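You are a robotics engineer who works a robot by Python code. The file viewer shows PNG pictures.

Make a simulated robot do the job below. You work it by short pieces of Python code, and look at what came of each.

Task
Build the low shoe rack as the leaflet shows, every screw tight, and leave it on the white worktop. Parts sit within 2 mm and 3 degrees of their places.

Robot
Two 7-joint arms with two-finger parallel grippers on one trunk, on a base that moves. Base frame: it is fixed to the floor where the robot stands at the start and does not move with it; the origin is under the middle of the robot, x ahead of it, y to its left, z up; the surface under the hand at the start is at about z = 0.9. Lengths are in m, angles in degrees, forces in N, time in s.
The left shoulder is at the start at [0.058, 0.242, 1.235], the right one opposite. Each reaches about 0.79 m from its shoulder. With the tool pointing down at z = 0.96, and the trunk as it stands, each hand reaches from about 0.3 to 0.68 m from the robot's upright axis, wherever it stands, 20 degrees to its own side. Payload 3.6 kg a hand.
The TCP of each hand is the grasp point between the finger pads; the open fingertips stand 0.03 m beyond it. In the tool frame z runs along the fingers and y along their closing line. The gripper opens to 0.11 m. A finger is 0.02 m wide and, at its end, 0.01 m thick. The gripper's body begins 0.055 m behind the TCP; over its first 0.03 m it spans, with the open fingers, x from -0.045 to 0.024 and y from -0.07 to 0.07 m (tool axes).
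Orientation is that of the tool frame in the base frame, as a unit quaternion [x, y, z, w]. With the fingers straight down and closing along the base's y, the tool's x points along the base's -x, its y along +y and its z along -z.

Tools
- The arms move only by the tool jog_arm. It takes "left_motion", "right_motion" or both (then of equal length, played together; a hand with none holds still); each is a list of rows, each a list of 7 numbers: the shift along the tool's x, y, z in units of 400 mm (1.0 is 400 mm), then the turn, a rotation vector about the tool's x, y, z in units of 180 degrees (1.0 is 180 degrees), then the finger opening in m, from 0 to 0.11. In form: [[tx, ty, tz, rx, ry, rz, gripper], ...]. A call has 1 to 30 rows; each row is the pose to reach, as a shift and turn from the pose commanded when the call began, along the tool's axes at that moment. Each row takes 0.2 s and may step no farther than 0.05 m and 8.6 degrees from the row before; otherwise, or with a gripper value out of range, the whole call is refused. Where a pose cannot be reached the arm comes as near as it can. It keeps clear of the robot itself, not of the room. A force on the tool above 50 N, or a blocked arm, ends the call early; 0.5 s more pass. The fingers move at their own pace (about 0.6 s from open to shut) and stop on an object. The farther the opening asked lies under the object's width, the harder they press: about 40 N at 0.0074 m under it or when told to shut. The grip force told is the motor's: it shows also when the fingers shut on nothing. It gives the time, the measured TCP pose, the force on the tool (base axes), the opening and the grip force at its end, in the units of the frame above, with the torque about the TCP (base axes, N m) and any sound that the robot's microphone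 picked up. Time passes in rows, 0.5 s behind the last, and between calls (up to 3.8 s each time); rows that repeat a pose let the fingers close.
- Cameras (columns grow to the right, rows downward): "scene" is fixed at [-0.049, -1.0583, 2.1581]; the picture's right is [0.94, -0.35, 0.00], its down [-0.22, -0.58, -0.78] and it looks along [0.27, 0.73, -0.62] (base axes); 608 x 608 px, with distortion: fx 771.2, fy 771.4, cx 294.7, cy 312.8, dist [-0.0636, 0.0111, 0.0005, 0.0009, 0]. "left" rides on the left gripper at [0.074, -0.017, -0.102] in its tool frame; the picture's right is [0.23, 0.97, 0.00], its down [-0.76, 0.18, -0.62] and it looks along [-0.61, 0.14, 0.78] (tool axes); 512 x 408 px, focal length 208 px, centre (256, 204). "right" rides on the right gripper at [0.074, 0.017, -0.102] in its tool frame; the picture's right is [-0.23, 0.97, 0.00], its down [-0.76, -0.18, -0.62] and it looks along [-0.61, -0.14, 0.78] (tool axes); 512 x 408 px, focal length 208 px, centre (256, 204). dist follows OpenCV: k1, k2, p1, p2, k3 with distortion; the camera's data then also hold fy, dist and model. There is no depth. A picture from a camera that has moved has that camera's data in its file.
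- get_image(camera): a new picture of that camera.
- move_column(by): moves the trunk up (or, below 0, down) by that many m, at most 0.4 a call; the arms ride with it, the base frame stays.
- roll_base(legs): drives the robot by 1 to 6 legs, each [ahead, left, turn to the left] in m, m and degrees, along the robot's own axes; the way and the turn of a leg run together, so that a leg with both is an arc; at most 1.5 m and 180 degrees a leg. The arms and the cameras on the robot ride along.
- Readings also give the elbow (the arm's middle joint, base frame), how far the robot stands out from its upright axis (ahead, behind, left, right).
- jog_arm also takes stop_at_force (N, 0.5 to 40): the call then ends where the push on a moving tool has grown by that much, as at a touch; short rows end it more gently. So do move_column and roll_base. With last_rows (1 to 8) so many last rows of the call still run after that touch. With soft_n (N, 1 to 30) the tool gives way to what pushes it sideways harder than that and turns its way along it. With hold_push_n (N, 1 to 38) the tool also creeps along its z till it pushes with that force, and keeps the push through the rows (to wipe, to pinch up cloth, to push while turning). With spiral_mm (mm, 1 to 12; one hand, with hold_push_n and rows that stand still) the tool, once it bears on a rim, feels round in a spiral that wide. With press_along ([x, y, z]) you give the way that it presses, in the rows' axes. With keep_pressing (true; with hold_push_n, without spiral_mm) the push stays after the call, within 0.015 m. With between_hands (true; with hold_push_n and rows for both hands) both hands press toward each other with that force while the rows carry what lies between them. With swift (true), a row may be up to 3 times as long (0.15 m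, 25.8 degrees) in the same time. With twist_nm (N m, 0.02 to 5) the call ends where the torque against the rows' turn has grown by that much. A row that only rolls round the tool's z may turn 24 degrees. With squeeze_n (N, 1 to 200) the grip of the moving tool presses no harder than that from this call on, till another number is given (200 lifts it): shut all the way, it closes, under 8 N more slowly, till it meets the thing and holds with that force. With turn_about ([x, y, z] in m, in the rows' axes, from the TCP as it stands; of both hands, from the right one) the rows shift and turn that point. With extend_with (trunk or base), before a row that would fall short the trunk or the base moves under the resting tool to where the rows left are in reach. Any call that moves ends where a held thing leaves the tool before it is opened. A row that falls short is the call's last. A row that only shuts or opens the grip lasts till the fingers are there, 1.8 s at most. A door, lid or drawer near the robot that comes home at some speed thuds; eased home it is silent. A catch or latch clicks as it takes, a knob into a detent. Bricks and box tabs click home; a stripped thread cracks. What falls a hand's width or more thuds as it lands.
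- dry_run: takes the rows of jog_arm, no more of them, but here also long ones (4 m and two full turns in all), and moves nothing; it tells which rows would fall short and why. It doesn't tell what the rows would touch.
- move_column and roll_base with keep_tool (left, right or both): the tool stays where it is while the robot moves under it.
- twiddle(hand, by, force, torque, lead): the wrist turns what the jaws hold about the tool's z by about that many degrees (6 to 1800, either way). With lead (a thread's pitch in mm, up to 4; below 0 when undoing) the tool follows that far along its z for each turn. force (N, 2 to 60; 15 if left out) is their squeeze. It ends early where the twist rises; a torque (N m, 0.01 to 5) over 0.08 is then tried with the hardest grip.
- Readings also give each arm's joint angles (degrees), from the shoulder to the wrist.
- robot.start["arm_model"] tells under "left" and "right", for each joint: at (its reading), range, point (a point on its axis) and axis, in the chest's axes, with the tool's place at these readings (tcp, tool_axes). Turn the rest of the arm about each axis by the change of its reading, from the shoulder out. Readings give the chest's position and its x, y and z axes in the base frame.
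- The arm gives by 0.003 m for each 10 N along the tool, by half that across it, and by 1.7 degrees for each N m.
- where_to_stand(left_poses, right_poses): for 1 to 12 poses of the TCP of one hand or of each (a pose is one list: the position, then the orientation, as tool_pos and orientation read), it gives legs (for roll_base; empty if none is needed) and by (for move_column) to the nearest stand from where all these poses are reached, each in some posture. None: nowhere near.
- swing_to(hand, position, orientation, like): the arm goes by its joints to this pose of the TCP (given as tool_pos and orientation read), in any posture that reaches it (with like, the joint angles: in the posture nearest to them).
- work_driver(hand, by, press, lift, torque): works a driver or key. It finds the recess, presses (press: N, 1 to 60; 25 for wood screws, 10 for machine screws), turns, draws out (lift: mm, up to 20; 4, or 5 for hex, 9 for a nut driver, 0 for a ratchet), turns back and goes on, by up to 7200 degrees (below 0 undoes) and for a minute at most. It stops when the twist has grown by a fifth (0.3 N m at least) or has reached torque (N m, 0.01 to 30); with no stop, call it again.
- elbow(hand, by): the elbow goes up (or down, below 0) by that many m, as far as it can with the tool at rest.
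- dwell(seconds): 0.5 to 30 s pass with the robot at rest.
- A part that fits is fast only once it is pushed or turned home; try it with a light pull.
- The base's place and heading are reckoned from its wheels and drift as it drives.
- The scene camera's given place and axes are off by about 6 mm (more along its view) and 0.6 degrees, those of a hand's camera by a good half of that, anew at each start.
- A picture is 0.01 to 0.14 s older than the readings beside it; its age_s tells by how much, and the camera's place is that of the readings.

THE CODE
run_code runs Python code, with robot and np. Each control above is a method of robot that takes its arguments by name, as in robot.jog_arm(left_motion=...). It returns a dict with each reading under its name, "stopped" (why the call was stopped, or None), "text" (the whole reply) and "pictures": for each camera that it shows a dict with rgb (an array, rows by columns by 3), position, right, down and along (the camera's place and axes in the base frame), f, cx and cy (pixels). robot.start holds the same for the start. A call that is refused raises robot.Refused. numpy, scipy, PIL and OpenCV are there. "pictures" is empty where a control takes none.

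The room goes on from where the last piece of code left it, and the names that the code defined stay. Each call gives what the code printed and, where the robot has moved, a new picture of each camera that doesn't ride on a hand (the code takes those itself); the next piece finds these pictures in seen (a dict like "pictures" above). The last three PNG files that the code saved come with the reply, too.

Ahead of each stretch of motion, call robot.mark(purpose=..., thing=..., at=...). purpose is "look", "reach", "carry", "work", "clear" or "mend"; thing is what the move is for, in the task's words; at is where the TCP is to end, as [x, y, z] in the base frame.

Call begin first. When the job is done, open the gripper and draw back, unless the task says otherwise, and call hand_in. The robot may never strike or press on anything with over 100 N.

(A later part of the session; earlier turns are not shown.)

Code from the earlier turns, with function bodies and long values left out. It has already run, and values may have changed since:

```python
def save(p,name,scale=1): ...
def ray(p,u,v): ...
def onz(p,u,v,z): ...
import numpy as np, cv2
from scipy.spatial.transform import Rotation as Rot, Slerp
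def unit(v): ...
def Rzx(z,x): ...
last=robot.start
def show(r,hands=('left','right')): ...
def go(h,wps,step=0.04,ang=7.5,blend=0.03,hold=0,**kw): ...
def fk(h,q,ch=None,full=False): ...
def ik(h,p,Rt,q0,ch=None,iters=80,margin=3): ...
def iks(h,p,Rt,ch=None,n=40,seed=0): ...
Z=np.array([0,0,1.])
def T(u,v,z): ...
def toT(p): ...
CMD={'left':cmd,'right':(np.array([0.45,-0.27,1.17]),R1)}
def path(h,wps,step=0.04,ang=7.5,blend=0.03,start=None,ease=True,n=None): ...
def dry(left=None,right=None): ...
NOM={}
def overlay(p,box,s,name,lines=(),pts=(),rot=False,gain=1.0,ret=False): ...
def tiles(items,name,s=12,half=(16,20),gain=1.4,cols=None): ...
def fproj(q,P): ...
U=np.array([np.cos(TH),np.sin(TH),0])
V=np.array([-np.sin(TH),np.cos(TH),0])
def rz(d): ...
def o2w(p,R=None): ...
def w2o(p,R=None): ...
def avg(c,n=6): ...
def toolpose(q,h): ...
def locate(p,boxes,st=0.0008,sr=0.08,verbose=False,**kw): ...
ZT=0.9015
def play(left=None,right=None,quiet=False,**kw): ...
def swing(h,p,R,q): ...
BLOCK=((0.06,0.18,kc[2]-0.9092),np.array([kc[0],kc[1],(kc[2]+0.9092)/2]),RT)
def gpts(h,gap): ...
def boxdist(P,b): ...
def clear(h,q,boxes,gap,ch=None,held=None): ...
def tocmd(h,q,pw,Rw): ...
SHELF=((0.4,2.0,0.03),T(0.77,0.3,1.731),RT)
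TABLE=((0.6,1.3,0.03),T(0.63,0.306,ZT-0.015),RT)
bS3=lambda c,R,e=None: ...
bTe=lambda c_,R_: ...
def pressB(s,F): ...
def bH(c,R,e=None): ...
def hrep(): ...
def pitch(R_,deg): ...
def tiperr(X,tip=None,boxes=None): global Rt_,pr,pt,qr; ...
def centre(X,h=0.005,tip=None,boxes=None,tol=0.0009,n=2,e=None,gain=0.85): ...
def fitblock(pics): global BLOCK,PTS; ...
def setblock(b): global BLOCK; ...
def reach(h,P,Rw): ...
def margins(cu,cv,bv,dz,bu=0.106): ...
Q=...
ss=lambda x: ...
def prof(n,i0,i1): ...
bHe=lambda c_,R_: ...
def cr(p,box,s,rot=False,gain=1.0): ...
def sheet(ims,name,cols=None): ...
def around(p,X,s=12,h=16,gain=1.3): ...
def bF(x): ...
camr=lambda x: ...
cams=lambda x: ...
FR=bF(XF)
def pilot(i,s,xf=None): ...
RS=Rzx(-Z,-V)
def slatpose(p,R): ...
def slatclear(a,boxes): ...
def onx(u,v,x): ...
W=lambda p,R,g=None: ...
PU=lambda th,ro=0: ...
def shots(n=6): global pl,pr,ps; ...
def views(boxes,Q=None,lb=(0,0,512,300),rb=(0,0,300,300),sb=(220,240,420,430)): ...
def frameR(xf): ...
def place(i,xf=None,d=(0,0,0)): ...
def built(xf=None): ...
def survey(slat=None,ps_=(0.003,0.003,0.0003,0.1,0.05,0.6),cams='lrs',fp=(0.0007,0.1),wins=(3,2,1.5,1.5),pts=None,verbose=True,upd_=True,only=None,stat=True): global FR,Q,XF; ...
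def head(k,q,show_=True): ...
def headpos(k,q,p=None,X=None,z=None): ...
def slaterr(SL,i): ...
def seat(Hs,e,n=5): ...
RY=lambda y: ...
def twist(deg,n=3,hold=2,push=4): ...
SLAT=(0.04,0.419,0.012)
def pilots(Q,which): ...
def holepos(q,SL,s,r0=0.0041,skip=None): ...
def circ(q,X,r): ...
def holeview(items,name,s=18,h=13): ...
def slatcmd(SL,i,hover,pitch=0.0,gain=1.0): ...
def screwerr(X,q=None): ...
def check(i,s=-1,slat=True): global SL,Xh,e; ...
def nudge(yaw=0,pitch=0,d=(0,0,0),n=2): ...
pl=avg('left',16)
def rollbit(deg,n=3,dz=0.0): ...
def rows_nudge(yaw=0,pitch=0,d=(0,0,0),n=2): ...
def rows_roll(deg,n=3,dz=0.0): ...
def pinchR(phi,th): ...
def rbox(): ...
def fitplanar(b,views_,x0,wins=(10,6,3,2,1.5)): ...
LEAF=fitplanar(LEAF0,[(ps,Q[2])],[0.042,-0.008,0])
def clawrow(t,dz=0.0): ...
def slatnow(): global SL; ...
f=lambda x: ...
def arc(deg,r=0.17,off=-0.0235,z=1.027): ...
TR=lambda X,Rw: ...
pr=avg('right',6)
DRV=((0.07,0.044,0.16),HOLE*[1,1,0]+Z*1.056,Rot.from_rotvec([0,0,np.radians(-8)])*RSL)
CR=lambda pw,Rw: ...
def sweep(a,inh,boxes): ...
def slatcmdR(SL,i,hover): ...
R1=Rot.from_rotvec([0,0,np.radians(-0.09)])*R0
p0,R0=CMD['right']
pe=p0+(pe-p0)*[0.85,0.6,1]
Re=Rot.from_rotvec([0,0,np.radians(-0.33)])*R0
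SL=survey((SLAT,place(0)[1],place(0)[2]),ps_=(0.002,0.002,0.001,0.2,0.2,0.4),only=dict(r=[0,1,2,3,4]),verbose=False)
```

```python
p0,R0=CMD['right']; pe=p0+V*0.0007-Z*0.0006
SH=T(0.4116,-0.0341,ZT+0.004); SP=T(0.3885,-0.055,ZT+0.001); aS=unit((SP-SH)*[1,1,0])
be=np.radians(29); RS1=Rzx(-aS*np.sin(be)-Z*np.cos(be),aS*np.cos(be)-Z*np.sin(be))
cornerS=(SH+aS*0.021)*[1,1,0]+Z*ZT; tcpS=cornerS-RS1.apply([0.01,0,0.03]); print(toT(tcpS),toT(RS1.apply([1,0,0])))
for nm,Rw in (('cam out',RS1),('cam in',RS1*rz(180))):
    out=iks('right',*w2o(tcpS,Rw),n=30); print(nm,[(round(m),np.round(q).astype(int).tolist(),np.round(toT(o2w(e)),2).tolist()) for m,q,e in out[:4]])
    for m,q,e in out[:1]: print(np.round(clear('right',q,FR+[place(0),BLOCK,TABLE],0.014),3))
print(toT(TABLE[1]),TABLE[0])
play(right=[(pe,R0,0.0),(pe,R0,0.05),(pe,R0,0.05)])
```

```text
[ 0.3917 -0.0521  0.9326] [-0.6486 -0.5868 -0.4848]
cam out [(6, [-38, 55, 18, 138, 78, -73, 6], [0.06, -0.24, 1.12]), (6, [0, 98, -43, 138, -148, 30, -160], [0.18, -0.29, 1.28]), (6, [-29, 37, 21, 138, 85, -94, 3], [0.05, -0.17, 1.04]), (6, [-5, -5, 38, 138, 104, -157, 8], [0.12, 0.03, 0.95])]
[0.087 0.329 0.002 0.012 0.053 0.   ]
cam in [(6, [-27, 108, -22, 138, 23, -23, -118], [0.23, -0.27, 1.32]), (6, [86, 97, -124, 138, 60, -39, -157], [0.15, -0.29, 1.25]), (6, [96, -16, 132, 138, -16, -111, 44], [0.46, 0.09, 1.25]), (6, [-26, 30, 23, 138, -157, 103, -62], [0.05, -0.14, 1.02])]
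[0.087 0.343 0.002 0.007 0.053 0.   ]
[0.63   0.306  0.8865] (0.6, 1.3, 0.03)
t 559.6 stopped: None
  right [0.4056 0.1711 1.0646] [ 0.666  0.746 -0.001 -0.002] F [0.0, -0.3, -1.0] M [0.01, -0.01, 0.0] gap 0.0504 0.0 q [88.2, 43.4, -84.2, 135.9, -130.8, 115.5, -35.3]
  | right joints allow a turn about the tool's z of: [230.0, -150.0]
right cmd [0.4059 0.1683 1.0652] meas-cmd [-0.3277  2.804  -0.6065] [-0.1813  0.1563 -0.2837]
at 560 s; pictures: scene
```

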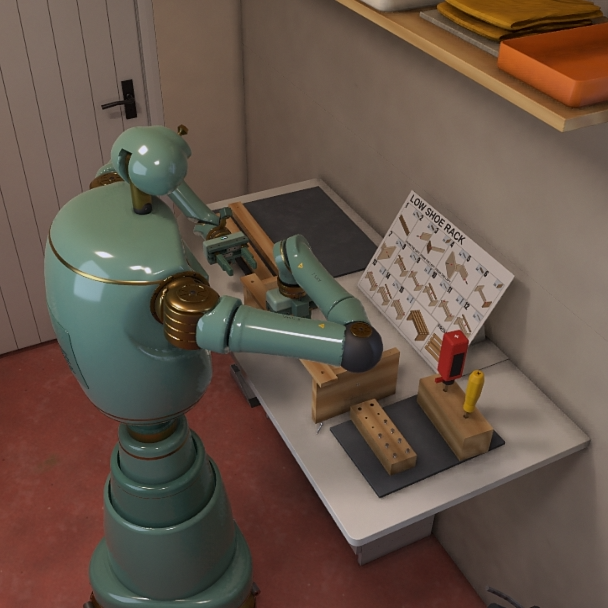

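```python
_gp=gpts
def gpts(h,gap):
    P=[[x,s*(gap/2+y),z] for x in (-0.01,0.01) for s in (-1,1) for y,z in ((0,0.03),(0.011,0.03),(0.011,0.015),(0.016,0.003),(0,0),(0.016,-0.02),(0.018,-0.05),(0,-0.03))]
    P+=[[x,y,z] for x in (-0.025,0,0.025) for y in np.linspace(-0.07,0.07,9) for z in (-0.055,-0.07,-0.085,-0.11)]
    P+=[[-0.045,y,z] for y in (-0.025,0,0.025) for z in (-0.055,-0.08,-0.11)]
    P+=[[0.04*np.cos(t),0.04*np.sin(t),z] for t in np.linspace(0,6.28,12) for z in (-0.12,-0.15)]
    c=NOM[h][0]; P+=[c+[x,y,z] for x in (-0.02,0.02) for y in (-0.02,0.02) for z in (-0.028,0.01)]
    return np.array(P,float)
def gclear(h,p,R,gap,boxes): G=p+R.apply(gpts(h,gap)); return np.round([boxdist(G,b).min() for b in boxes],3)
qR=np.array(last['right_joint angles'])
for daz in (0,10,20):
  for b_ in (15,22,30):
    a_=Rot.from_rotvec([0,0,np.radians(daz)]).apply(aS); be=np.radians(b_); Rw=Rzx(-a_*np.sin(be)-Z*np.cos(be),a_*np.cos(be)-Z*np.sin(be))
    tcp=(SH+aS*0.022)*[1,1,0]+Z*ZT-Rw.apply([0.01,0,0.03])
    o=iks('right',*w2o(tcp,Rw),n=6)
    print(daz,b_,'cam out',gclear('right',tcp,Rw,0.012,[FR[2],place(0),BLOCK]),'cam in',gclear('right',tcp,Rw*rz(180),0.012,[FR[2],place(0),BLOCK]),'j4',o and round(o[0][1][3]))
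```

```text
0 15 cam out [-0.     0.008  0.051] cam in [ 0.001 -0.005  0.051] j4 138
0 22 cam out [0.002 0.007 0.053] cam in [ 0.002 -0.003  0.053] j4 138
0 30 cam out [0.003 0.014 0.053] cam in [0.003 0.012 0.053] j4 138
10 15 cam out [-0.003  0.008  0.049] cam in [ 0.003 -0.005  0.049] j4 136
10 22 cam out [0.004 0.007 0.051] cam in [ 0.004 -0.001  0.051] j4 136
10 30 cam out [0.005 0.014 0.052] cam in [0.005 0.012 0.052] j4 135
20 15 cam out [-0.006  0.008  0.045] cam in [ 0.002 -0.005  0.045] j4 135
20 22 cam out [0.003 0.007 0.044] cam in [0.003 0.001 0.044] j4 134
20 30 cam out [0.004 0.013 0.043] cam in [0.004 0.012 0.043] j4 132
at 560 s; pictures: none, as the robot has not moved
```

```python
def rpinch(daz,b_,s,SH,aS):
    a_=Rot.from_rotvec([0,0,np.radians(daz)]).apply(aS); be=np.radians(b_); Rw=Rzx(-a_*np.sin(be)-Z*np.cos(be),-a_*np.cos(be)+Z*np.sin(be))
    return (SH+aS*s)*[1,1,0]+Z*ZT-Rw.apply([-0.01,0,0.03]),Rw,a_
p0,R0=CMD['right']
for daz,b_ in ((0,55),(8,52),(8,58)):
    tcp,Rw,a_=rpinch(daz,b_,0.021,SH,aS)
    a=path('right',[(p0+Z*0.035,R0,0.05),W(T(0.43,-0.03,1.125),Rot.from_rotvec(U*np.radians(12))*RY(80),0.02),W(T(0.385,-0.115,1.06),Slerp([0,1],Rot.concatenate([RY(70),Rw]))(0.7),0.013),W(tcp+a_*0.03+Z*0.05,Rw,0.012),W(tcp+a_*0.008+Z*0.018,Rw,0.012)],step=0.04,blend=0.015)
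    q=qR.copy(); cl=[]
    for p_,R_,g in a[1:]+[W(tcp,Rw,0.012)]:
        q,e_=ik('right',p_,R_,q); cl.append(clear('right',q,[FR[2],place(0),BLOCK,TABLE,DRV],g))
    print(daz,b_,len(a),np.round(q).astype(int),np.round(np.min(cl,0),3),np.round(cl[-1],3),np.round([toT(x) for x in o2w(np.array(fk('right',q,None,True)[2]))[[3,5]]],2).tolist()); dry(right=a+[W(tcp,Rw,0.012)])
```

```text
0 55 15 [  93  105 -144  128   32    7 -169] [0.007 0.02  0.057 0.    0.149] [0.007 0.047 0.057 0.    0.221] [[0.1, -0.28, 1.24], [0.27, -0.17, 1.04]]
every row is in reach
8 52 14 [  98  105 -143  126  -46   14  -96] [0.008 0.023 0.056 0.    0.149] [0.008 0.039 0.056 0.    0.207] [[0.1, -0.28, 1.23], [0.29, -0.18, 1.04]]
every row is in reach
8 58 15 [  94  103 -144  123    0   19 -145] [0.009 0.021 0.057 0.    0.149] [0.009 0.053 0.057 0.    0.212] [[0.11, -0.28, 1.24], [0.28, -0.19, 1.03]]
every row is in reach
at 560 s; pictures: scene
```

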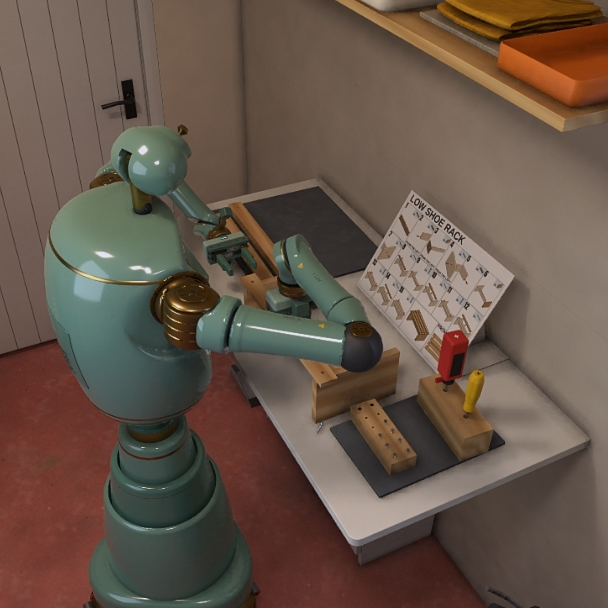

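```python
tcp,Rw,a_=rpinch(8,49,0.021,SH,aS)
a=path('right',[(p0+Z*0.035,R0,0.05),W(T(0.43,-0.03,1.125),Rot.from_rotvec(U*np.radians(12))*RY(80),0.02),W(T(0.385,-0.115,1.06),Slerp([0,1],Rot.concatenate([RY(70),Rw]))(0.7),0.013),W(tcp+a_*0.03+Z*0.05,Rw,0.012),W(tcp+a_*0.008+Z*0.02,Rw,0.012)],step=0.04,blend=0.015)
q=qR.copy(); cl=[]
for p_,R_,g in a[1:]:
    q,e_=ik('right',p_,R_,q); cl.append(clear('right',q,[FR[2],place(0),BLOCK,TABLE,DRV],g))
print(np.round(np.min(cl,0),3)); r=dry(right=a+[W(tcp,Rw,0.012)])
if 'every row' in r['text']:
    robot.mark(purpose='mend',thing='fallen screw',at=[float(x) for x in w2o(tcp)])
    play(right=a); shots(8)
    SL=survey((SLAT,place(0)[1],place(0)[2]),ps_=(0.002,0.002,0.0003,0.05,0.05,0.4),only=dict(r=[0,1,2,3,4]),verbose=False); slaterr(SL,0)
    save(pr,'a.png',2); pt,Rt_=toolpose(Q[1],'right'); print('err',toT(pt-tcp)*1000)
    u,v=fproj(Q[1],np.array([(SH+SP)/2]))[0]; tiles([(pr,u,v)],'b.png',s=16,half=(24,28),gain=1.3); print(fproj(Q[1],np.array([SH,SP])))
```

```text
[0.014 0.023 0.06  0.02  0.15 ]
every row is in reach
t 563.1 stopped: None
  right [ 0.3885 -0.023   0.9466] [ 0.8    0.433  0.365 -0.198] F [-0.7, 0.1, 0.1] M [0.04, -0.01, -0.01] gap 0.0122 0.1 q [90.3, 108.2, -131.8, 130.4, -67.3, 17.4, -75.1]
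  | right joints allow a turn about the tool's z of: [360.0, -100.0]
right cmd [ 0.3906 -0.0228  0.9487] meas-cmd [-2.0852 -0.1614 -2.1289] [ 0.0823 -0.005  -0.1341]
 frame [-0.22  0.36] 0.012  slat [-0.42 -0.07  0.04] [ 0.01  0.   -0.1 ] sd [0.22 0.34 0.17]  pn [[-0.7, -1.5, -0.2], [0.5, -1.2, 1.5], [-1.3, -1.0, 2.0]]
 left hole [ 0.14 -0.41  0.06]  right hole [-0.55 -0.41  0.01]  rot [ 0.01  0.   -0.11]
err [-6.1634 -6.5138 19.4506]
tile origin 232 141 scale 16
[[255.5185 151.9918]
 [256.7938 188.2391]]
at 563 s; pictures: scene, a.png, b.png
```

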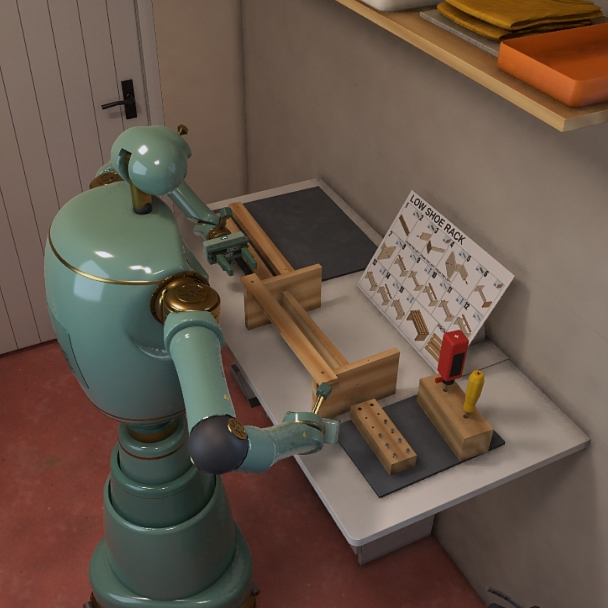

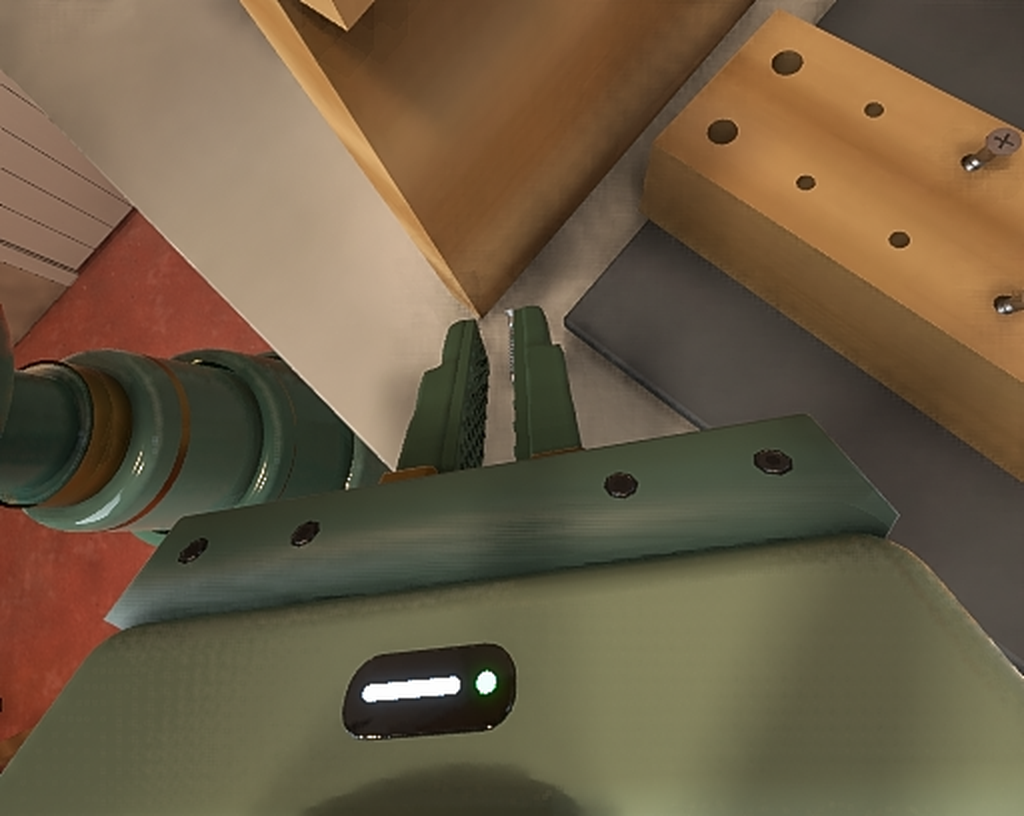

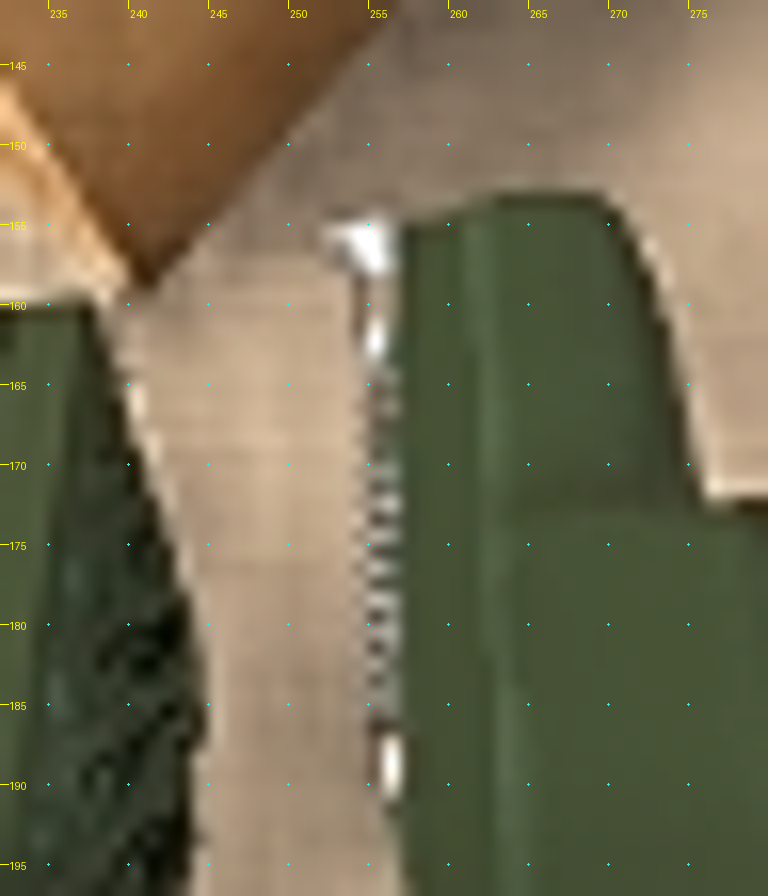

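```python
SH=onz(Q[1],256.6,155.8,ZT+0.004); SP=onz(Q[1],257.2,192,ZT+0.0015); aS=unit((SP-SH)*[1,1,0]); print(toT(SH),toT(SP),np.linalg.norm(SH-SP))
daz=np.degrees(np.arctan2(np.cross(aS,a_)[2],aS@a_)); print('daz',daz)
tcp,Rw,a_=rpinch(daz-3,49,0.020,SH,aS); print(gclear('right',tcp,Rw,0.012,[FR[2],place(0),BLOCK]))
pe,Re=tocmd('right',Q[1],tcp,Rw)
r=play(right=path('right',[(pe+Z*0.011+a_*0.002,Re,0.012),(pe+Z*0.004,Re,0.012)],step=0.007,blend=0.003))
pr=avg('right',6); qr=locate(pr,[FR[2],BLOCK],st=0.002); pt,Rt_=toolpose(qr,'right'); e=pt-tcp; print('err along,side,up',np.round(np.array([e@a_,e@np.cross(Z,a_),e[2]])*1000,2))
overlay(qr,(225,125,285,205),10,'a.png',pts=fproj(qr,np.array([SH,SP,pt+Rt_.apply([-0.01,0,0.03])])),gain=1.3)
```

```text
[ 0.4096 -0.0371  0.9055] [ 0.3862 -0.0575  0.903 ] 0.03112071145264924
daz 8.935261455719585
[0.009 0.035 0.057]
t 564.5 stopped: None
  right [ 0.3912 -0.0154  0.9308] [ 0.811  0.412  0.37  -0.188] F [0.5, -0.3, 0.6] M [0.02, -0.02, 0.0] gap 0.0122 0.0 q [88.7, 103.9, -135.0, 129.7, -67.0, 8.0, -69.3]
  | right joints allow a turn about the tool's z of: [360.0, -110.0]
right cmd [ 0.394  -0.0174  0.9333] meas-cmd [-2.7814  2.0476 -2.4688] [ 0.1597  0.0004 -0.3181]
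  pose fix [ 0.2744 -2.2432  1.5434] [-0.0377 -0.0035 -0.0146]
err along,side,up [-0.8  -0.81  3.61]
at 564 s; pictures: scene, a.png
```

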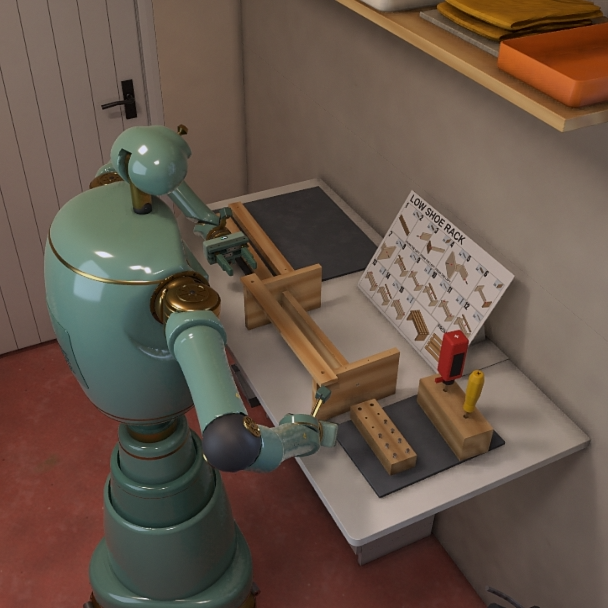

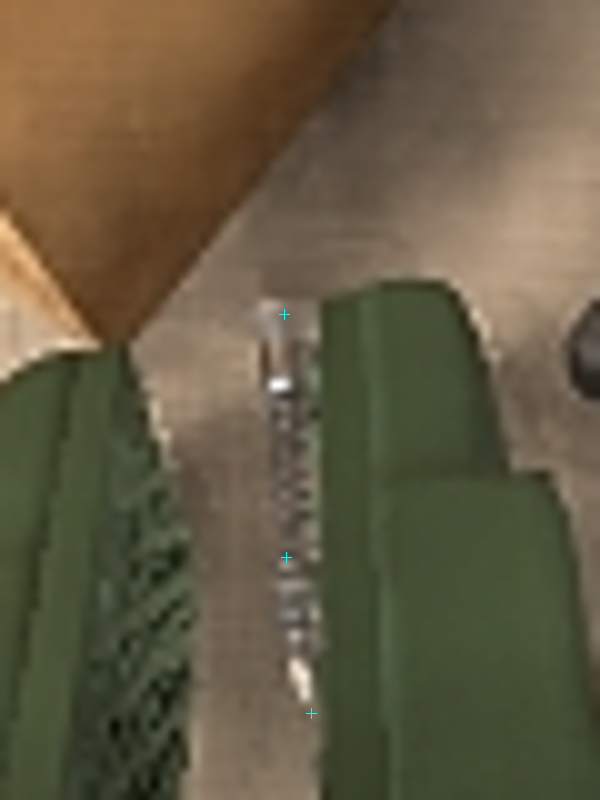

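```python
p0,R0=CMD['right']; d=-np.r_[e[:2],0]*0.7
r=play(right=[(p0+d-Z*z,R0,0.012) for z in (0.002,0.004,0.006)],stop_at_force=2)
pr=avg('right',4); qr=locate(pr,[FR[2],BLOCK],st=0.002); pt,Rt_=toolpose(qr,'right'); e=pt-tcp; print('err along,side,up',np.round(np.array([e@a_,e@np.cross(Z,a_),e[2]])*1000,2))
```

```text
CMD re-estimated
t 565.8 stopped: stopped in row 3 (right hand): the force on the tool changed by as much as was asked; the commanded pose now lies on the row's line, as far along as the tool got
  right [ 0.3938 -0.0172  0.9272] [ 0.811  0.412  0.37  -0.188] F [-1.3, -0.3, 2.0] M [0.03, -0.02, 0.02] gap 0.0122 0.0 q [90.7, 103.8, -137.2, 129.1, -65.6, 8.0, -71.1]
  | right joints allow a turn about the tool's z of: [360.0, -110.0]
  | stopped in row 3 (right hand): the force on the tool changed by as much as was asked; the commanded pose now lies on the row's line, as far along as the tool got
right cmd [ 0.3938 -0.017   0.9262] meas-cmd [ 0.0354 -0.2302  0.9815] [ 0.1597  0.0004 -0.3181]
  pose fix [ 0.1033 -0.5623  2.4146] [-0.015  -0.0125 -0.009 ]
err along,side,up [-0.35 -0.19  0.15]
at 566 s; pictures: scene
```

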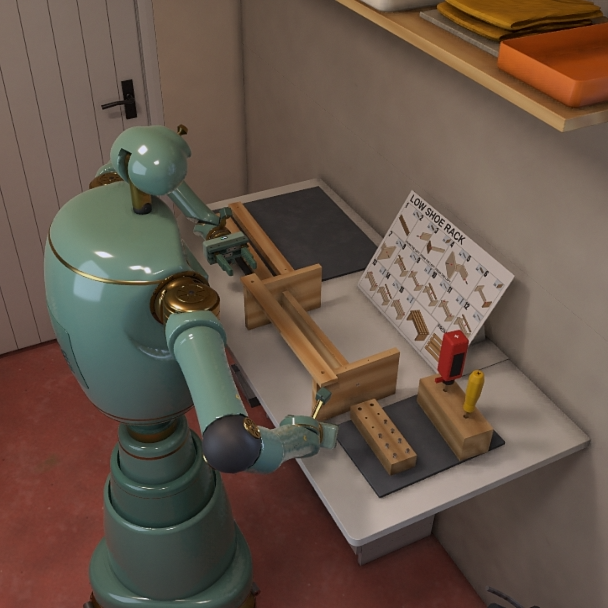

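```python
p0,R0=CMD['right']
r=play(right=[(p0,R0,0.0)]*3,squeeze_n=15)
pa=avg('right',4)
r=play(right=[(p0+Z*z+a_*z*0.6,R0,0.0) for z in (0.003,0.009,0.016)])
pr=avg('right',6); sheet([cr(pa,(225,125,285,205),9,gain=1.4),cr(pr,(225,125,285,205),9,gain=1.4)],'a.png')
```

```text
t 567.1 stopped: None
  right [ 0.3936 -0.0152  0.9273] [ 0.811  0.411  0.371 -0.188] F [-0.6, -0.7, 1.6] M [0.07, 0.0, 0.0] gap 0.003 17.2 q [90.1, 103.6, -136.8, 129.3, -65.9, 7.5, -70.5]
  | right joints allow a turn about the tool's z of: [360.0, -110.0]
right cmd [ 0.3938 -0.017   0.9262] meas-cmd [-0.1646  1.7698  1.0815] [ 0.2495 -0.0709 -0.4325]
t 568.2 stopped: None
  right [ 0.3882 -0.023   0.9435] [ 0.811  0.411  0.371 -0.188] F [0.5, 1.3, 0.1] M [0.01, -0.03, 0.01] gap 0.003 17.6 q [87.4, 107.6, -131.3, 131.0, -68.0, 12.1, -70.6]
  | right joints allow a turn about the tool's z of: [360.0, -110.0]
right cmd [ 0.3881 -0.0247  0.9422] meas-cmd [0.0866 1.7302 1.2815] [ 0.2495 -0.0709 -0.4325]
at 568 s; pictures: scene, a.png
```

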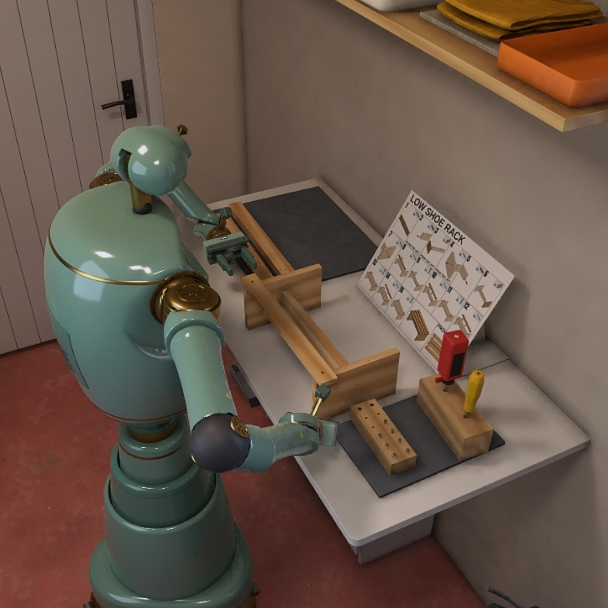

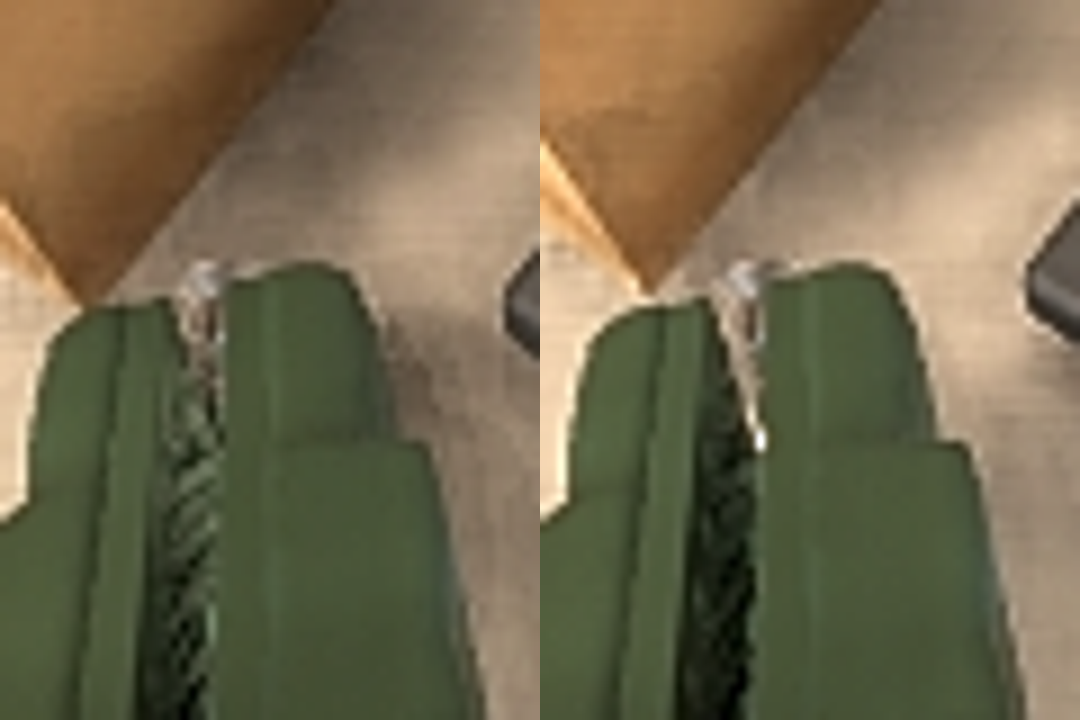

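```python
hd_t=Rt_.inv().apply(SH-pt); hd_t[1]=0; ax_t=Rt_.inv().apply(unit(SH-SP)); ax_t[1]=0; ax_t=unit(ax_t); print(hd_t,ax_t)
HO=T(0.53,0.15,1.14); be=np.radians(84); RhR=Rzx(V*np.sin(be)-Z*np.cos(be),V*np.cos(be)+Z*np.sin(be)); pR=HO-RhR.apply(hd_t); hdir=RhR.apply(ax_t)
thL=np.degrees(np.arccos(hdir@Z)); RhL=PU(thL); print(thL,toT(RhL.apply([0,0,1])),toT(hdir))
pLpre=HO+hdir*(0.03+0.025)
p0,R0=CMD['right']; SLP=Slerp([0,1],Rot.concatenate([o2w(p0,R0)[1],RhR]))
aR=path('right',[(p0+a_*0.035+Z*0.04,R0),W(T(0.385,-0.11,1.10),SLP(0.25)),W(T(0.46,0.0,1.135),SLP(0.7)),W(pR,RhR)],step=0.035,blend=0.02)
pc,Rc=CMD['left']
aL=path('left',[(pc+Z*0.05,Rc,0.04),W(T(0.47,0.36,1.15),PU(72),0.02),W(pLpre,RhL,0.014)],n=len(aR),blend=0.02)
q=np.array(last['right_joint angles']); cl=[]
for p_,R_,g in aR:
    q,e_=ik('right',p_,R_,q); cl.append(clear('right',q,[FR[2],place(0),BLOCK,DRV],g))
print(len(aR),np.round(q),np.round(np.min(cl,0),3)); q=np.array(last['left_joint angles']); cl=[]
for p_,R_,g in aL:
    q,e_=ik('left',p_,R_,q); cl.append(clear('left',q,[FR[1],place(0),LEAF],g))
print(np.round(q),np.round(np.min(cl,0),3))
pI=pilot(0,1)+Z*0.08
dry(left=aL,right=aR); dry(left=aL[1::2]+aL[-1:]+[W(pI+Z*0.04-V*0.08,PU(25),0.014),W(pI,RS,0.014)])
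```

```text
[0.0057 0.     0.0422] [0.7139 0.     0.7002]
50.44661820582609 [-0.     -0.771  -0.6368] [0.     0.771  0.6368]
14 [  98.   66. -112.  108.  -10.   55. -125.] [0.028 0.032 0.075 0.048]
[ 137.   10. -135.  104. -150.  -25.   96.] [0.053 0.031 0.254]
every row is in reach
left hand would fall short: row 10 (row 10: joint 3, 5 at its end (1 is at the shoulder); short by 0.041 m and 11.0 degrees; another posture of the arm reaches the last pose; with extend_with the robot looks for a place from which the rows are in reach)
at 568 s; pictures: scene
```

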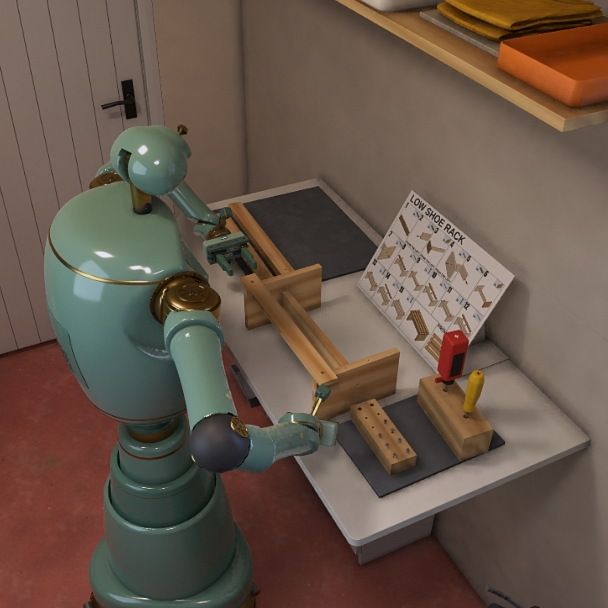

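```python
tail=[W(pI+Z*0.04-V*0.08,PU(25),0.014),W(pI,RS,0.014)]
for via in ([W(T(0.425,0.41,1.11),PU(82),0.03),W(T(0.43,0.24,1.14),PU(62),0.02)],[W(T(0.42,0.41,1.11),PU(75),0.03),W(T(0.42,0.27,1.16),PU(48),0.02)],[W(T(0.42,0.40,1.12),PU(88),0.03),W(T(0.42,0.24,1.15),PU(70),0.02)]):
    aL=path('left',via+[W(pLpre,RhL,0.014)],n=15,blend=0.02); dry(left=aL+tail)
q0=np.array(last['left_joint angles']); o=[x for x in iks('left',*w2o(pLpre,RhL),n=40) if x[1][5]>0]; print([(round(m),np.round(q).astype(int).tolist()) for m,q,e in o[:6]])
```

```text
left hand would fall short: row 17 (row 17: joint 3, 5 at its end (1 is at the shoulder); short by 0.043 m and 11.0 degrees; another posture of the arm reaches the last pose; with extend_with the robot looks for a place from which the rows are in reach)
left hand would fall short: row 17 (row 17: joint 3, 5 at its end (1 is at the shoulder); short by 0.043 m and 11.0 degrees; another posture of the arm reaches the last pose; with extend_with the robot looks for a place from which the rows are in reach)
left hand would fall short: row 17 (row 17: joint 3, 5 at its end (1 is at the shoulder); short by 0.043 m and 11.0 degrees; another posture of the arm reaches the last pose; with extend_with the robot looks for a place from which the rows are in reach)
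[(40, [74, 17, -57, 104, -118, 83, -37]), (40, [88, 23, -75, 104, -100, 63, -30]), (40, [76, 19, -61, 104, -115, 78, -35]), (40, [78, 19, -62, 104, -113, 77, -34]), (26, [62, 7, -42, 104, -138, 104, -48]), (24, [61, 6, -40, 104, -140, 106, -50])]
at 568 s; pictures: scene
```

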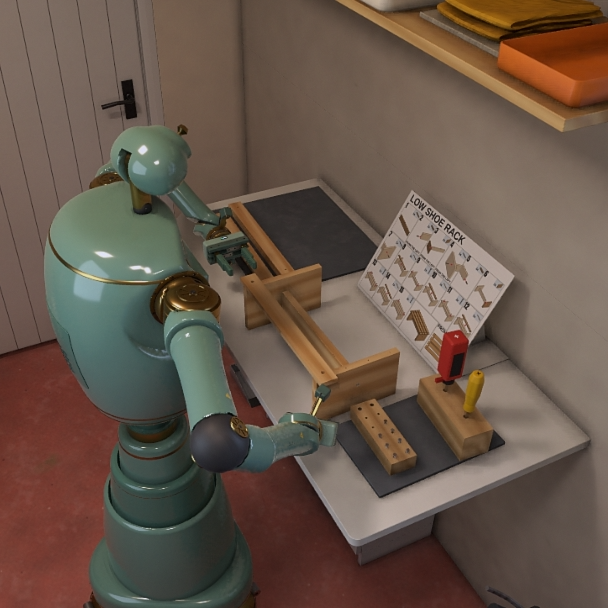

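```python
pc,Rc=CMD['left']; p1,R1=w2o(T(0.44,0.37,1.15),PU(80))
aL=path('left',[(pc+Z*0.06,Rc,0.035),(p1,R1,0.014)],step=0.04,blend=0.02)
q=q0.copy()
for p_,R_,g in aL: q,e_=ik('left',p_,R_,q)
qg,_=ik('left',*w2o(pLpre,RhL),[92,24,-82,104,-95,57,-26]); print(np.round(q),np.round(qg))
for t in np.linspace(0,1,9):
    qq=q+(qg-q)*t; print(np.round(toT(o2w(fk('left',qq)[0])),3),np.round(clear('left',qq,[FR[1],place(0),LEAF,SHELF],0.014),3))
```

```text
[ 118.   64. -133.  131. -155.  -32.   66.] [ 93.  24. -81. 104. -94.  57. -29.]
[0.44 0.37 1.15] [0.104 0.092 0.312 0.434]
[0.489 0.351 1.157] [0.108 0.09  0.282 0.419]
[0.53  0.331 1.163] [0.105 0.099 0.258 0.408]
[0.562 0.311 1.166] [0.105 0.109 0.239 0.4  ]
[0.582 0.289 1.166] [0.109 0.12  0.225 0.397]
[0.589 0.266 1.165] [0.114 0.127 0.217 0.398]
[0.582 0.241 1.164] [0.124 0.131 0.223 0.394]
[0.562 0.216 1.166] [0.14  0.136 0.235 0.378]
[0.53  0.192 1.175] [0.161 0.128 0.254 0.362]
at 568 s; pictures: none, as the robot has not moved
```

```python
aR=path('right',[(p0+a_*0.035+Z*0.04,R0),W(T(0.385,-0.11,1.10),SLP(0.25)),W(T(0.46,-0.01,1.135),SLP(0.7)),W(pR-V*0.035,RhR)],step=0.035,blend=0.02)
aL=path('left',[(pc+Z*0.06,Rc,0.035),(p1,R1,0.014)],n=len(aR),blend=0.02)
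robot.mark(purpose='mend',thing='fallen screw, handed to the left hand',at=[float(x) for x in w2o(pR)])
r=play(left=aL,right=aR)
if not r['stopped'] and r['right_finger_gap']>0.002:
    swing('left',*w2o(pLpre,RhL),qg)
    go('right',[W(pR,RhR)],step=0.025)
    shots(8); sheet([cr(pl,(196,100,316,220),7,gain=1.3),cr(pr,(196,100,316,220),7,gain=1.3)],'a.png'); save(pl,'b.png',2)
```

```text
t 571.5 stopped: None
  left [0.3961 0.4165 1.1462] [ 0.574 -0.508  0.481  0.426] F [-0.2, -0.6, -0.6] M [0.02, 0.02, 0.03] gap 0.0138 0.1 q [116.2, 63.6, -132.8, 131.2, -154.7, -31.5, 64.6]
  right [0.5217 0.1326 1.1413] [ 0.495  0.555  0.444 -0.5  ] F [0.1, -0.6, -1.1] M [-0.01, -0.01, 0.01] gap 0.003 17.2 q [96.6, 70.0, -110.8, 105.4, -14.9, 62.1, -125.5]
  | left joints allow a turn about the tool's z of: [240.0, -120.0]
  | right joints allow a turn about the tool's z of: [310.0, -50.0]
left cmd [0.3974 0.4178 1.15  ] meas-cmd [-1.2784 -1.3046 -3.8   ] [0.0547 0.0269 0.1004]
right cmd [0.5223 0.1331 1.1388] meas-cmd [-0.6003 -0.4923  2.5253] [-0.0927  0.1136 -0.2116]
t 573.8 stopped: None
  left [0.5078 0.2531 1.174 ] [ 0.675 -0.602  0.318  0.283] F [-0.5, 0.2, -0.5] M [-0.01, 0.0, 0.0] gap 0.0138 0.1 q [92.6, 24.1, -80.4, 104.0, -94.4, 57.9, -29.9]
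left cmd [0.508  0.2522 1.175 ] meas-cmd [-0.1579  0.8597 -1.0238] [ 0.0426 -0.0424 -0.2982]
t 574.6 stopped: None
  right [0.5191 0.1675 1.1396] [ 0.495  0.554  0.445 -0.5  ] F [0.7, 0.2, -0.8] M [0.02, 0.01, 0.0] gap 0.003 17.6 q [97.6, 66.2, -111.6, 108.1, -10.5, 54.8, -124.3]
  | right joints allow a turn about the tool's z of: [320.0, -60.0]
right cmd [0.5181 0.1678 1.1388] meas-cmd [ 0.9826 -0.3414  0.8253] [ 0.0219  0.1145 -0.3255]
at 575 s; pictures: scene, a.png, b.png
```

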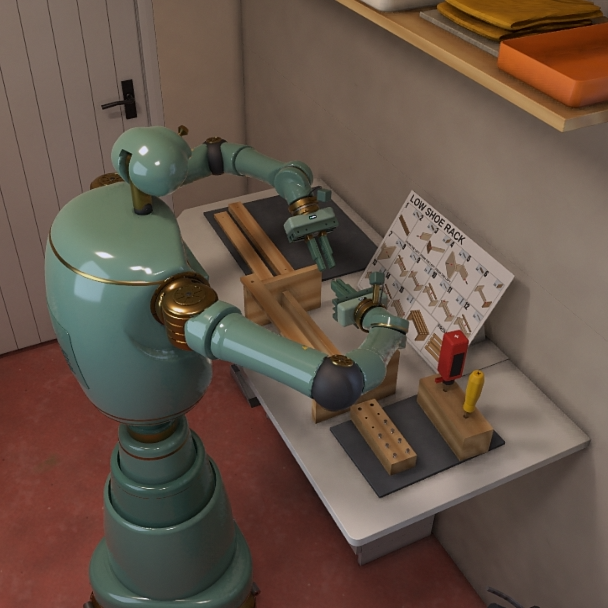

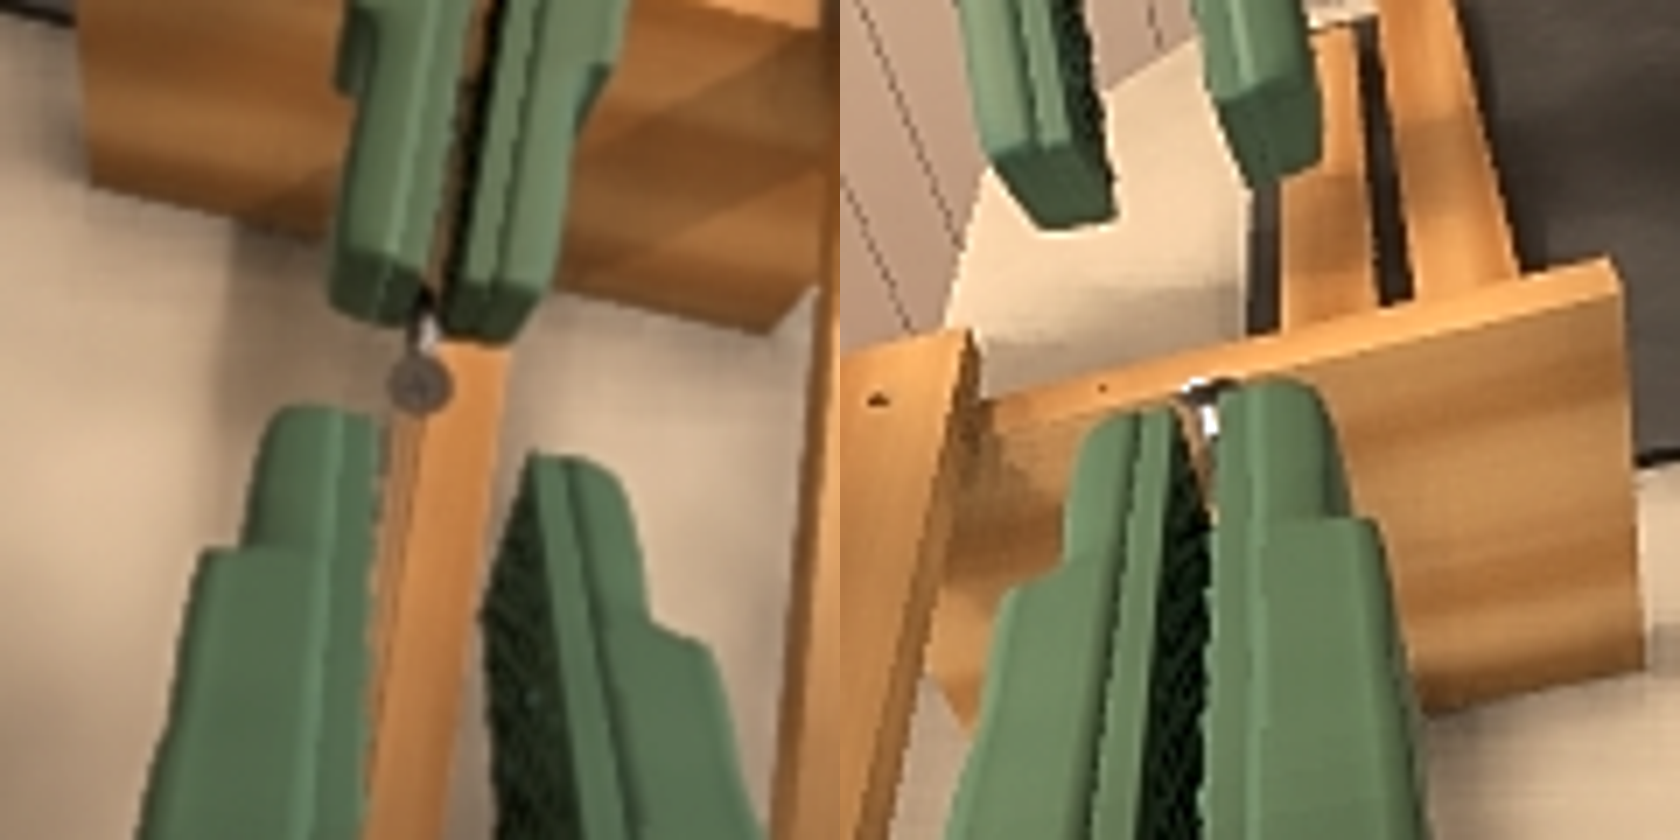

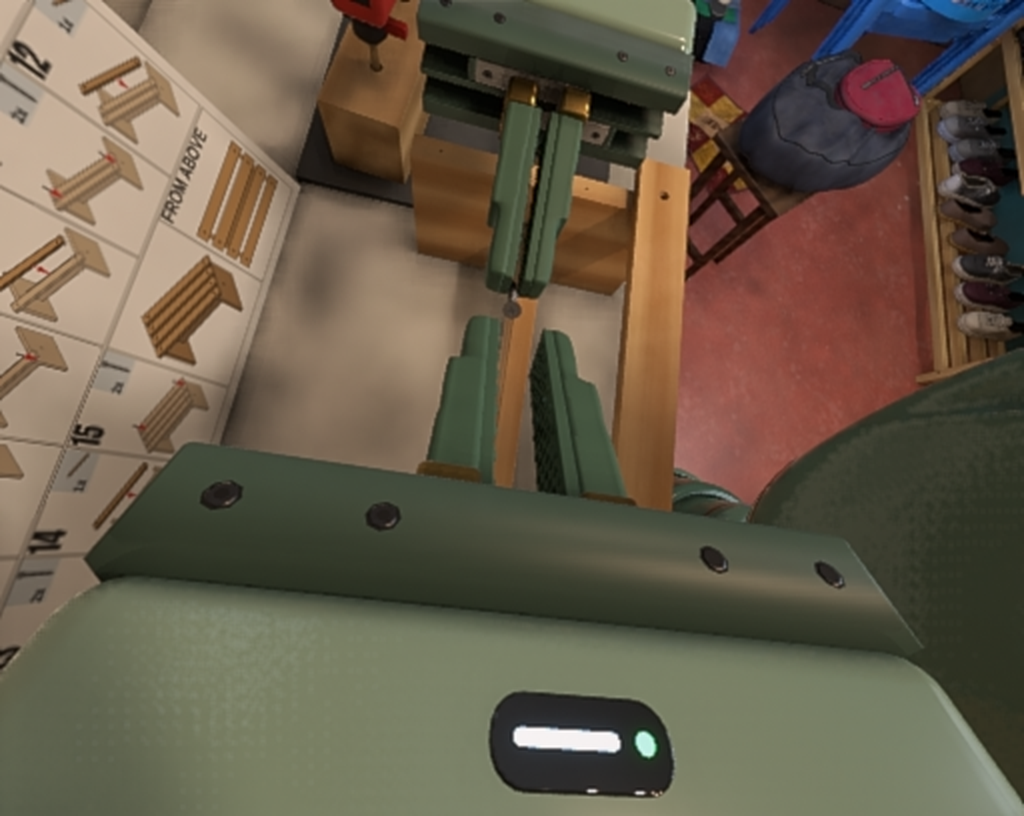

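```python
SL=survey(SL,ps_=(0.0005,0.0005,0.0003,0.05,0.05,0.1),only=dict(r=[0,1,2],l=[0,1,3,4,5]),verbose=False)
def tri2(obs):
    A_=np.zeros((3,3)); b_=np.zeros(3)
    for q,u,v in obs: d=unit(ray(q,u,v)); M=np.eye(3)-np.outer(d,d); A_+=M; b_+=M@q['position']
    X=np.linalg.solve(A_,b_); print('  tri resid',[np.round(fproj(q,np.array([X]))[0]-[u,v],2).tolist() for q,u,v in obs]); return X
Hh=tri2([(Q[0],256.1,154.7),(Q[1],249.6,155.4)]); ptR,RtR=toolpose(Q[1],'right'); ptL,RtL=toolpose(Q[0],'left')
print('in right',RtR.inv().apply(Hh-ptR)*1000,'in left',RtL.inv().apply(Hh-ptL)*1000)
cR=ptR+RtR.apply([-0.01,0,0.03])+RtR.apply(np.cross(ax_t,[0,1,0]))*-0.0022*np.sign(np.cross(ax_t,[0,1,0])[0])*-1
print('grip pt in right',RtR.inv().apply(cR-ptR)*1000); hdir=unit(Hh-cR); print('axis in left',RtL.inv().apply(-hdir),np.linalg.norm(Hh-cR))
F_=np.array([ptL+RtL.apply([x,y*0.0138/2,0.03]) for x in (-0.01,0.01) for y in (-1,1)]); G_=np.array([ptR+RtR.apply([x,y*0.002,0.03]) for x in (-0.01,0.01) for y in (-1,1)])
sheet([overlay(Q[0],(216,110,296,200),9,None,pts=fproj(Q[0],np.vstack([G_,[Hh,cR]])),gain=1.4,ret=True),overlay(Q[1],(206,100,286,190),9,None,pts=fproj(Q[1],np.vstack([F_,[Hh]])),gain=1.3,ret=True)],'a.png')
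```

```text
 frame [-0.08 -0.63] 0.068  slat [ 0.05 -0.02 -0.04] [-0.01  0.   -0.  ] sd [0.27 0.35 0.21]  pn [[-0.3, -0.2, -0.7], [1.2, -1.8, 0.2], [-1.0, -0.6, 1.5]]
  tri resid [[-0.32, -0.03], [-0.34, 0.04]]
in right [ 5.7521  0.3812 41.0316] in left [ 2.1219 -1.4233 57.0634]
grip pt in right [-8.4595 -0.     28.4294]
axis in left [-0.0476  0.0242  0.9986] 0.018998145011329355
at 575 s; pictures: a.png
```

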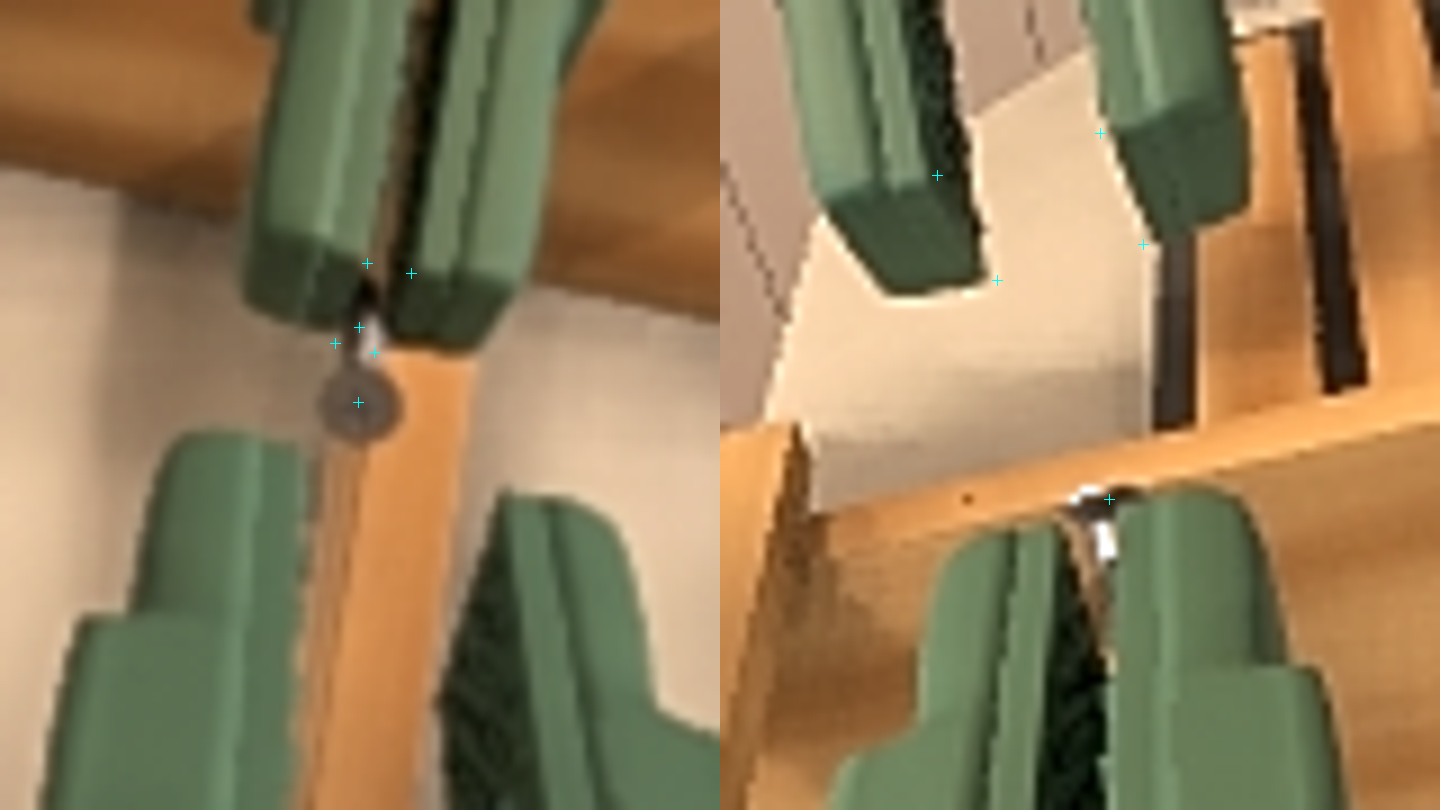

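```python
zL=-unit(hdir-U*(hdir@U)*0.5); RtN=Rzx(zL,unit(RtL.apply([1,0,0])-zL*(RtL.apply([1,0,0])@zL))); HL=np.array([0.004,0,0.0255])
pe,Re=tocmd('left',Q[0],Hh-RtN.apply(HL),RtN)
play(left=path('left',[(pe-Re.apply([0,0,0.012]),Re,0.014),(pe,Re,0.014)],step=0.011,blend=0.004),stop_at_force=3); show(last,['right'])
shots(6); SL=survey(SL,ps_=(0.0005,0.0005,0.0003,0.05,0.05,0.1),only=dict(r=[0,1,2],l=[0,1,3,4,5]),verbose=False)
ptR,RtR=toolpose(Q[1],'right'); ptL,RtL=toolpose(Q[0],'left'); Hh=ptR+RtR.apply([0.00575,0.0002,0.041]); print('head in left',RtL.inv().apply(Hh-ptL)*1000)
F_=np.array([ptL+RtL.apply([x,y*0.0138/2,0.03]) for x in (-0.01,0.01) for y in (-1,1)])
sheet([overlay(Q[0],(216,120,296,210),9,None,pts=fproj(Q[0],np.array([Hh,ptL+RtL.apply(HL)])),gain=1.5,ret=True),overlay(Q[1],(206,110,286,200),9,None,pts=fproj(Q[1],np.vstack([F_,[Hh]])),gain=1.3,ret=True)],'a.png')
```

```text
t 576.2 stopped: None
  left [0.5128 0.2289 1.1547] [ 0.685 -0.605  0.301  0.272] F [-0.3, -0.7, 1.1] M [0.0, -0.03, 0.0] gap 0.0138 0.0 q [92.8, 19.3, -82.9, 100.3, -96.4, 58.1, -28.5]
  | left joints allow a turn about the tool's z of: [140.0, -230.0]
left cmd [0.5125 0.2288 1.1545] meas-cmd [0.3082 0.0785 0.1825] [-0.16    0.0681  0.5008]
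t 576.2 stopped: None
  right [0.5192 0.1672 1.1395] [ 0.496  0.555  0.444 -0.499] F [-0.1, 0.5, 0.3] M [0.01, -0.02, -0.01] gap 0.003 17.0 q [97.6, 66.2, -111.6, 108.1, -10.6, 54.9, -124.3]
  | left joints allow a turn about the tool's z of: [140.0, -230.0]
 frame [-0.09 -0.19] 0.038  slat [-0.03 -0.18  0.05] [-0.01  0.    0.01] sd [0.26 0.35 0.2 ]  pn [[-0.2, -0.1, 1.4], [1.0, -1.9, 0.1], [-0.9, -0.6, 1.4]]
head in left [ 4.0931  0.2203 27.0059]
at 576 s; pictures: scene, a.png
```

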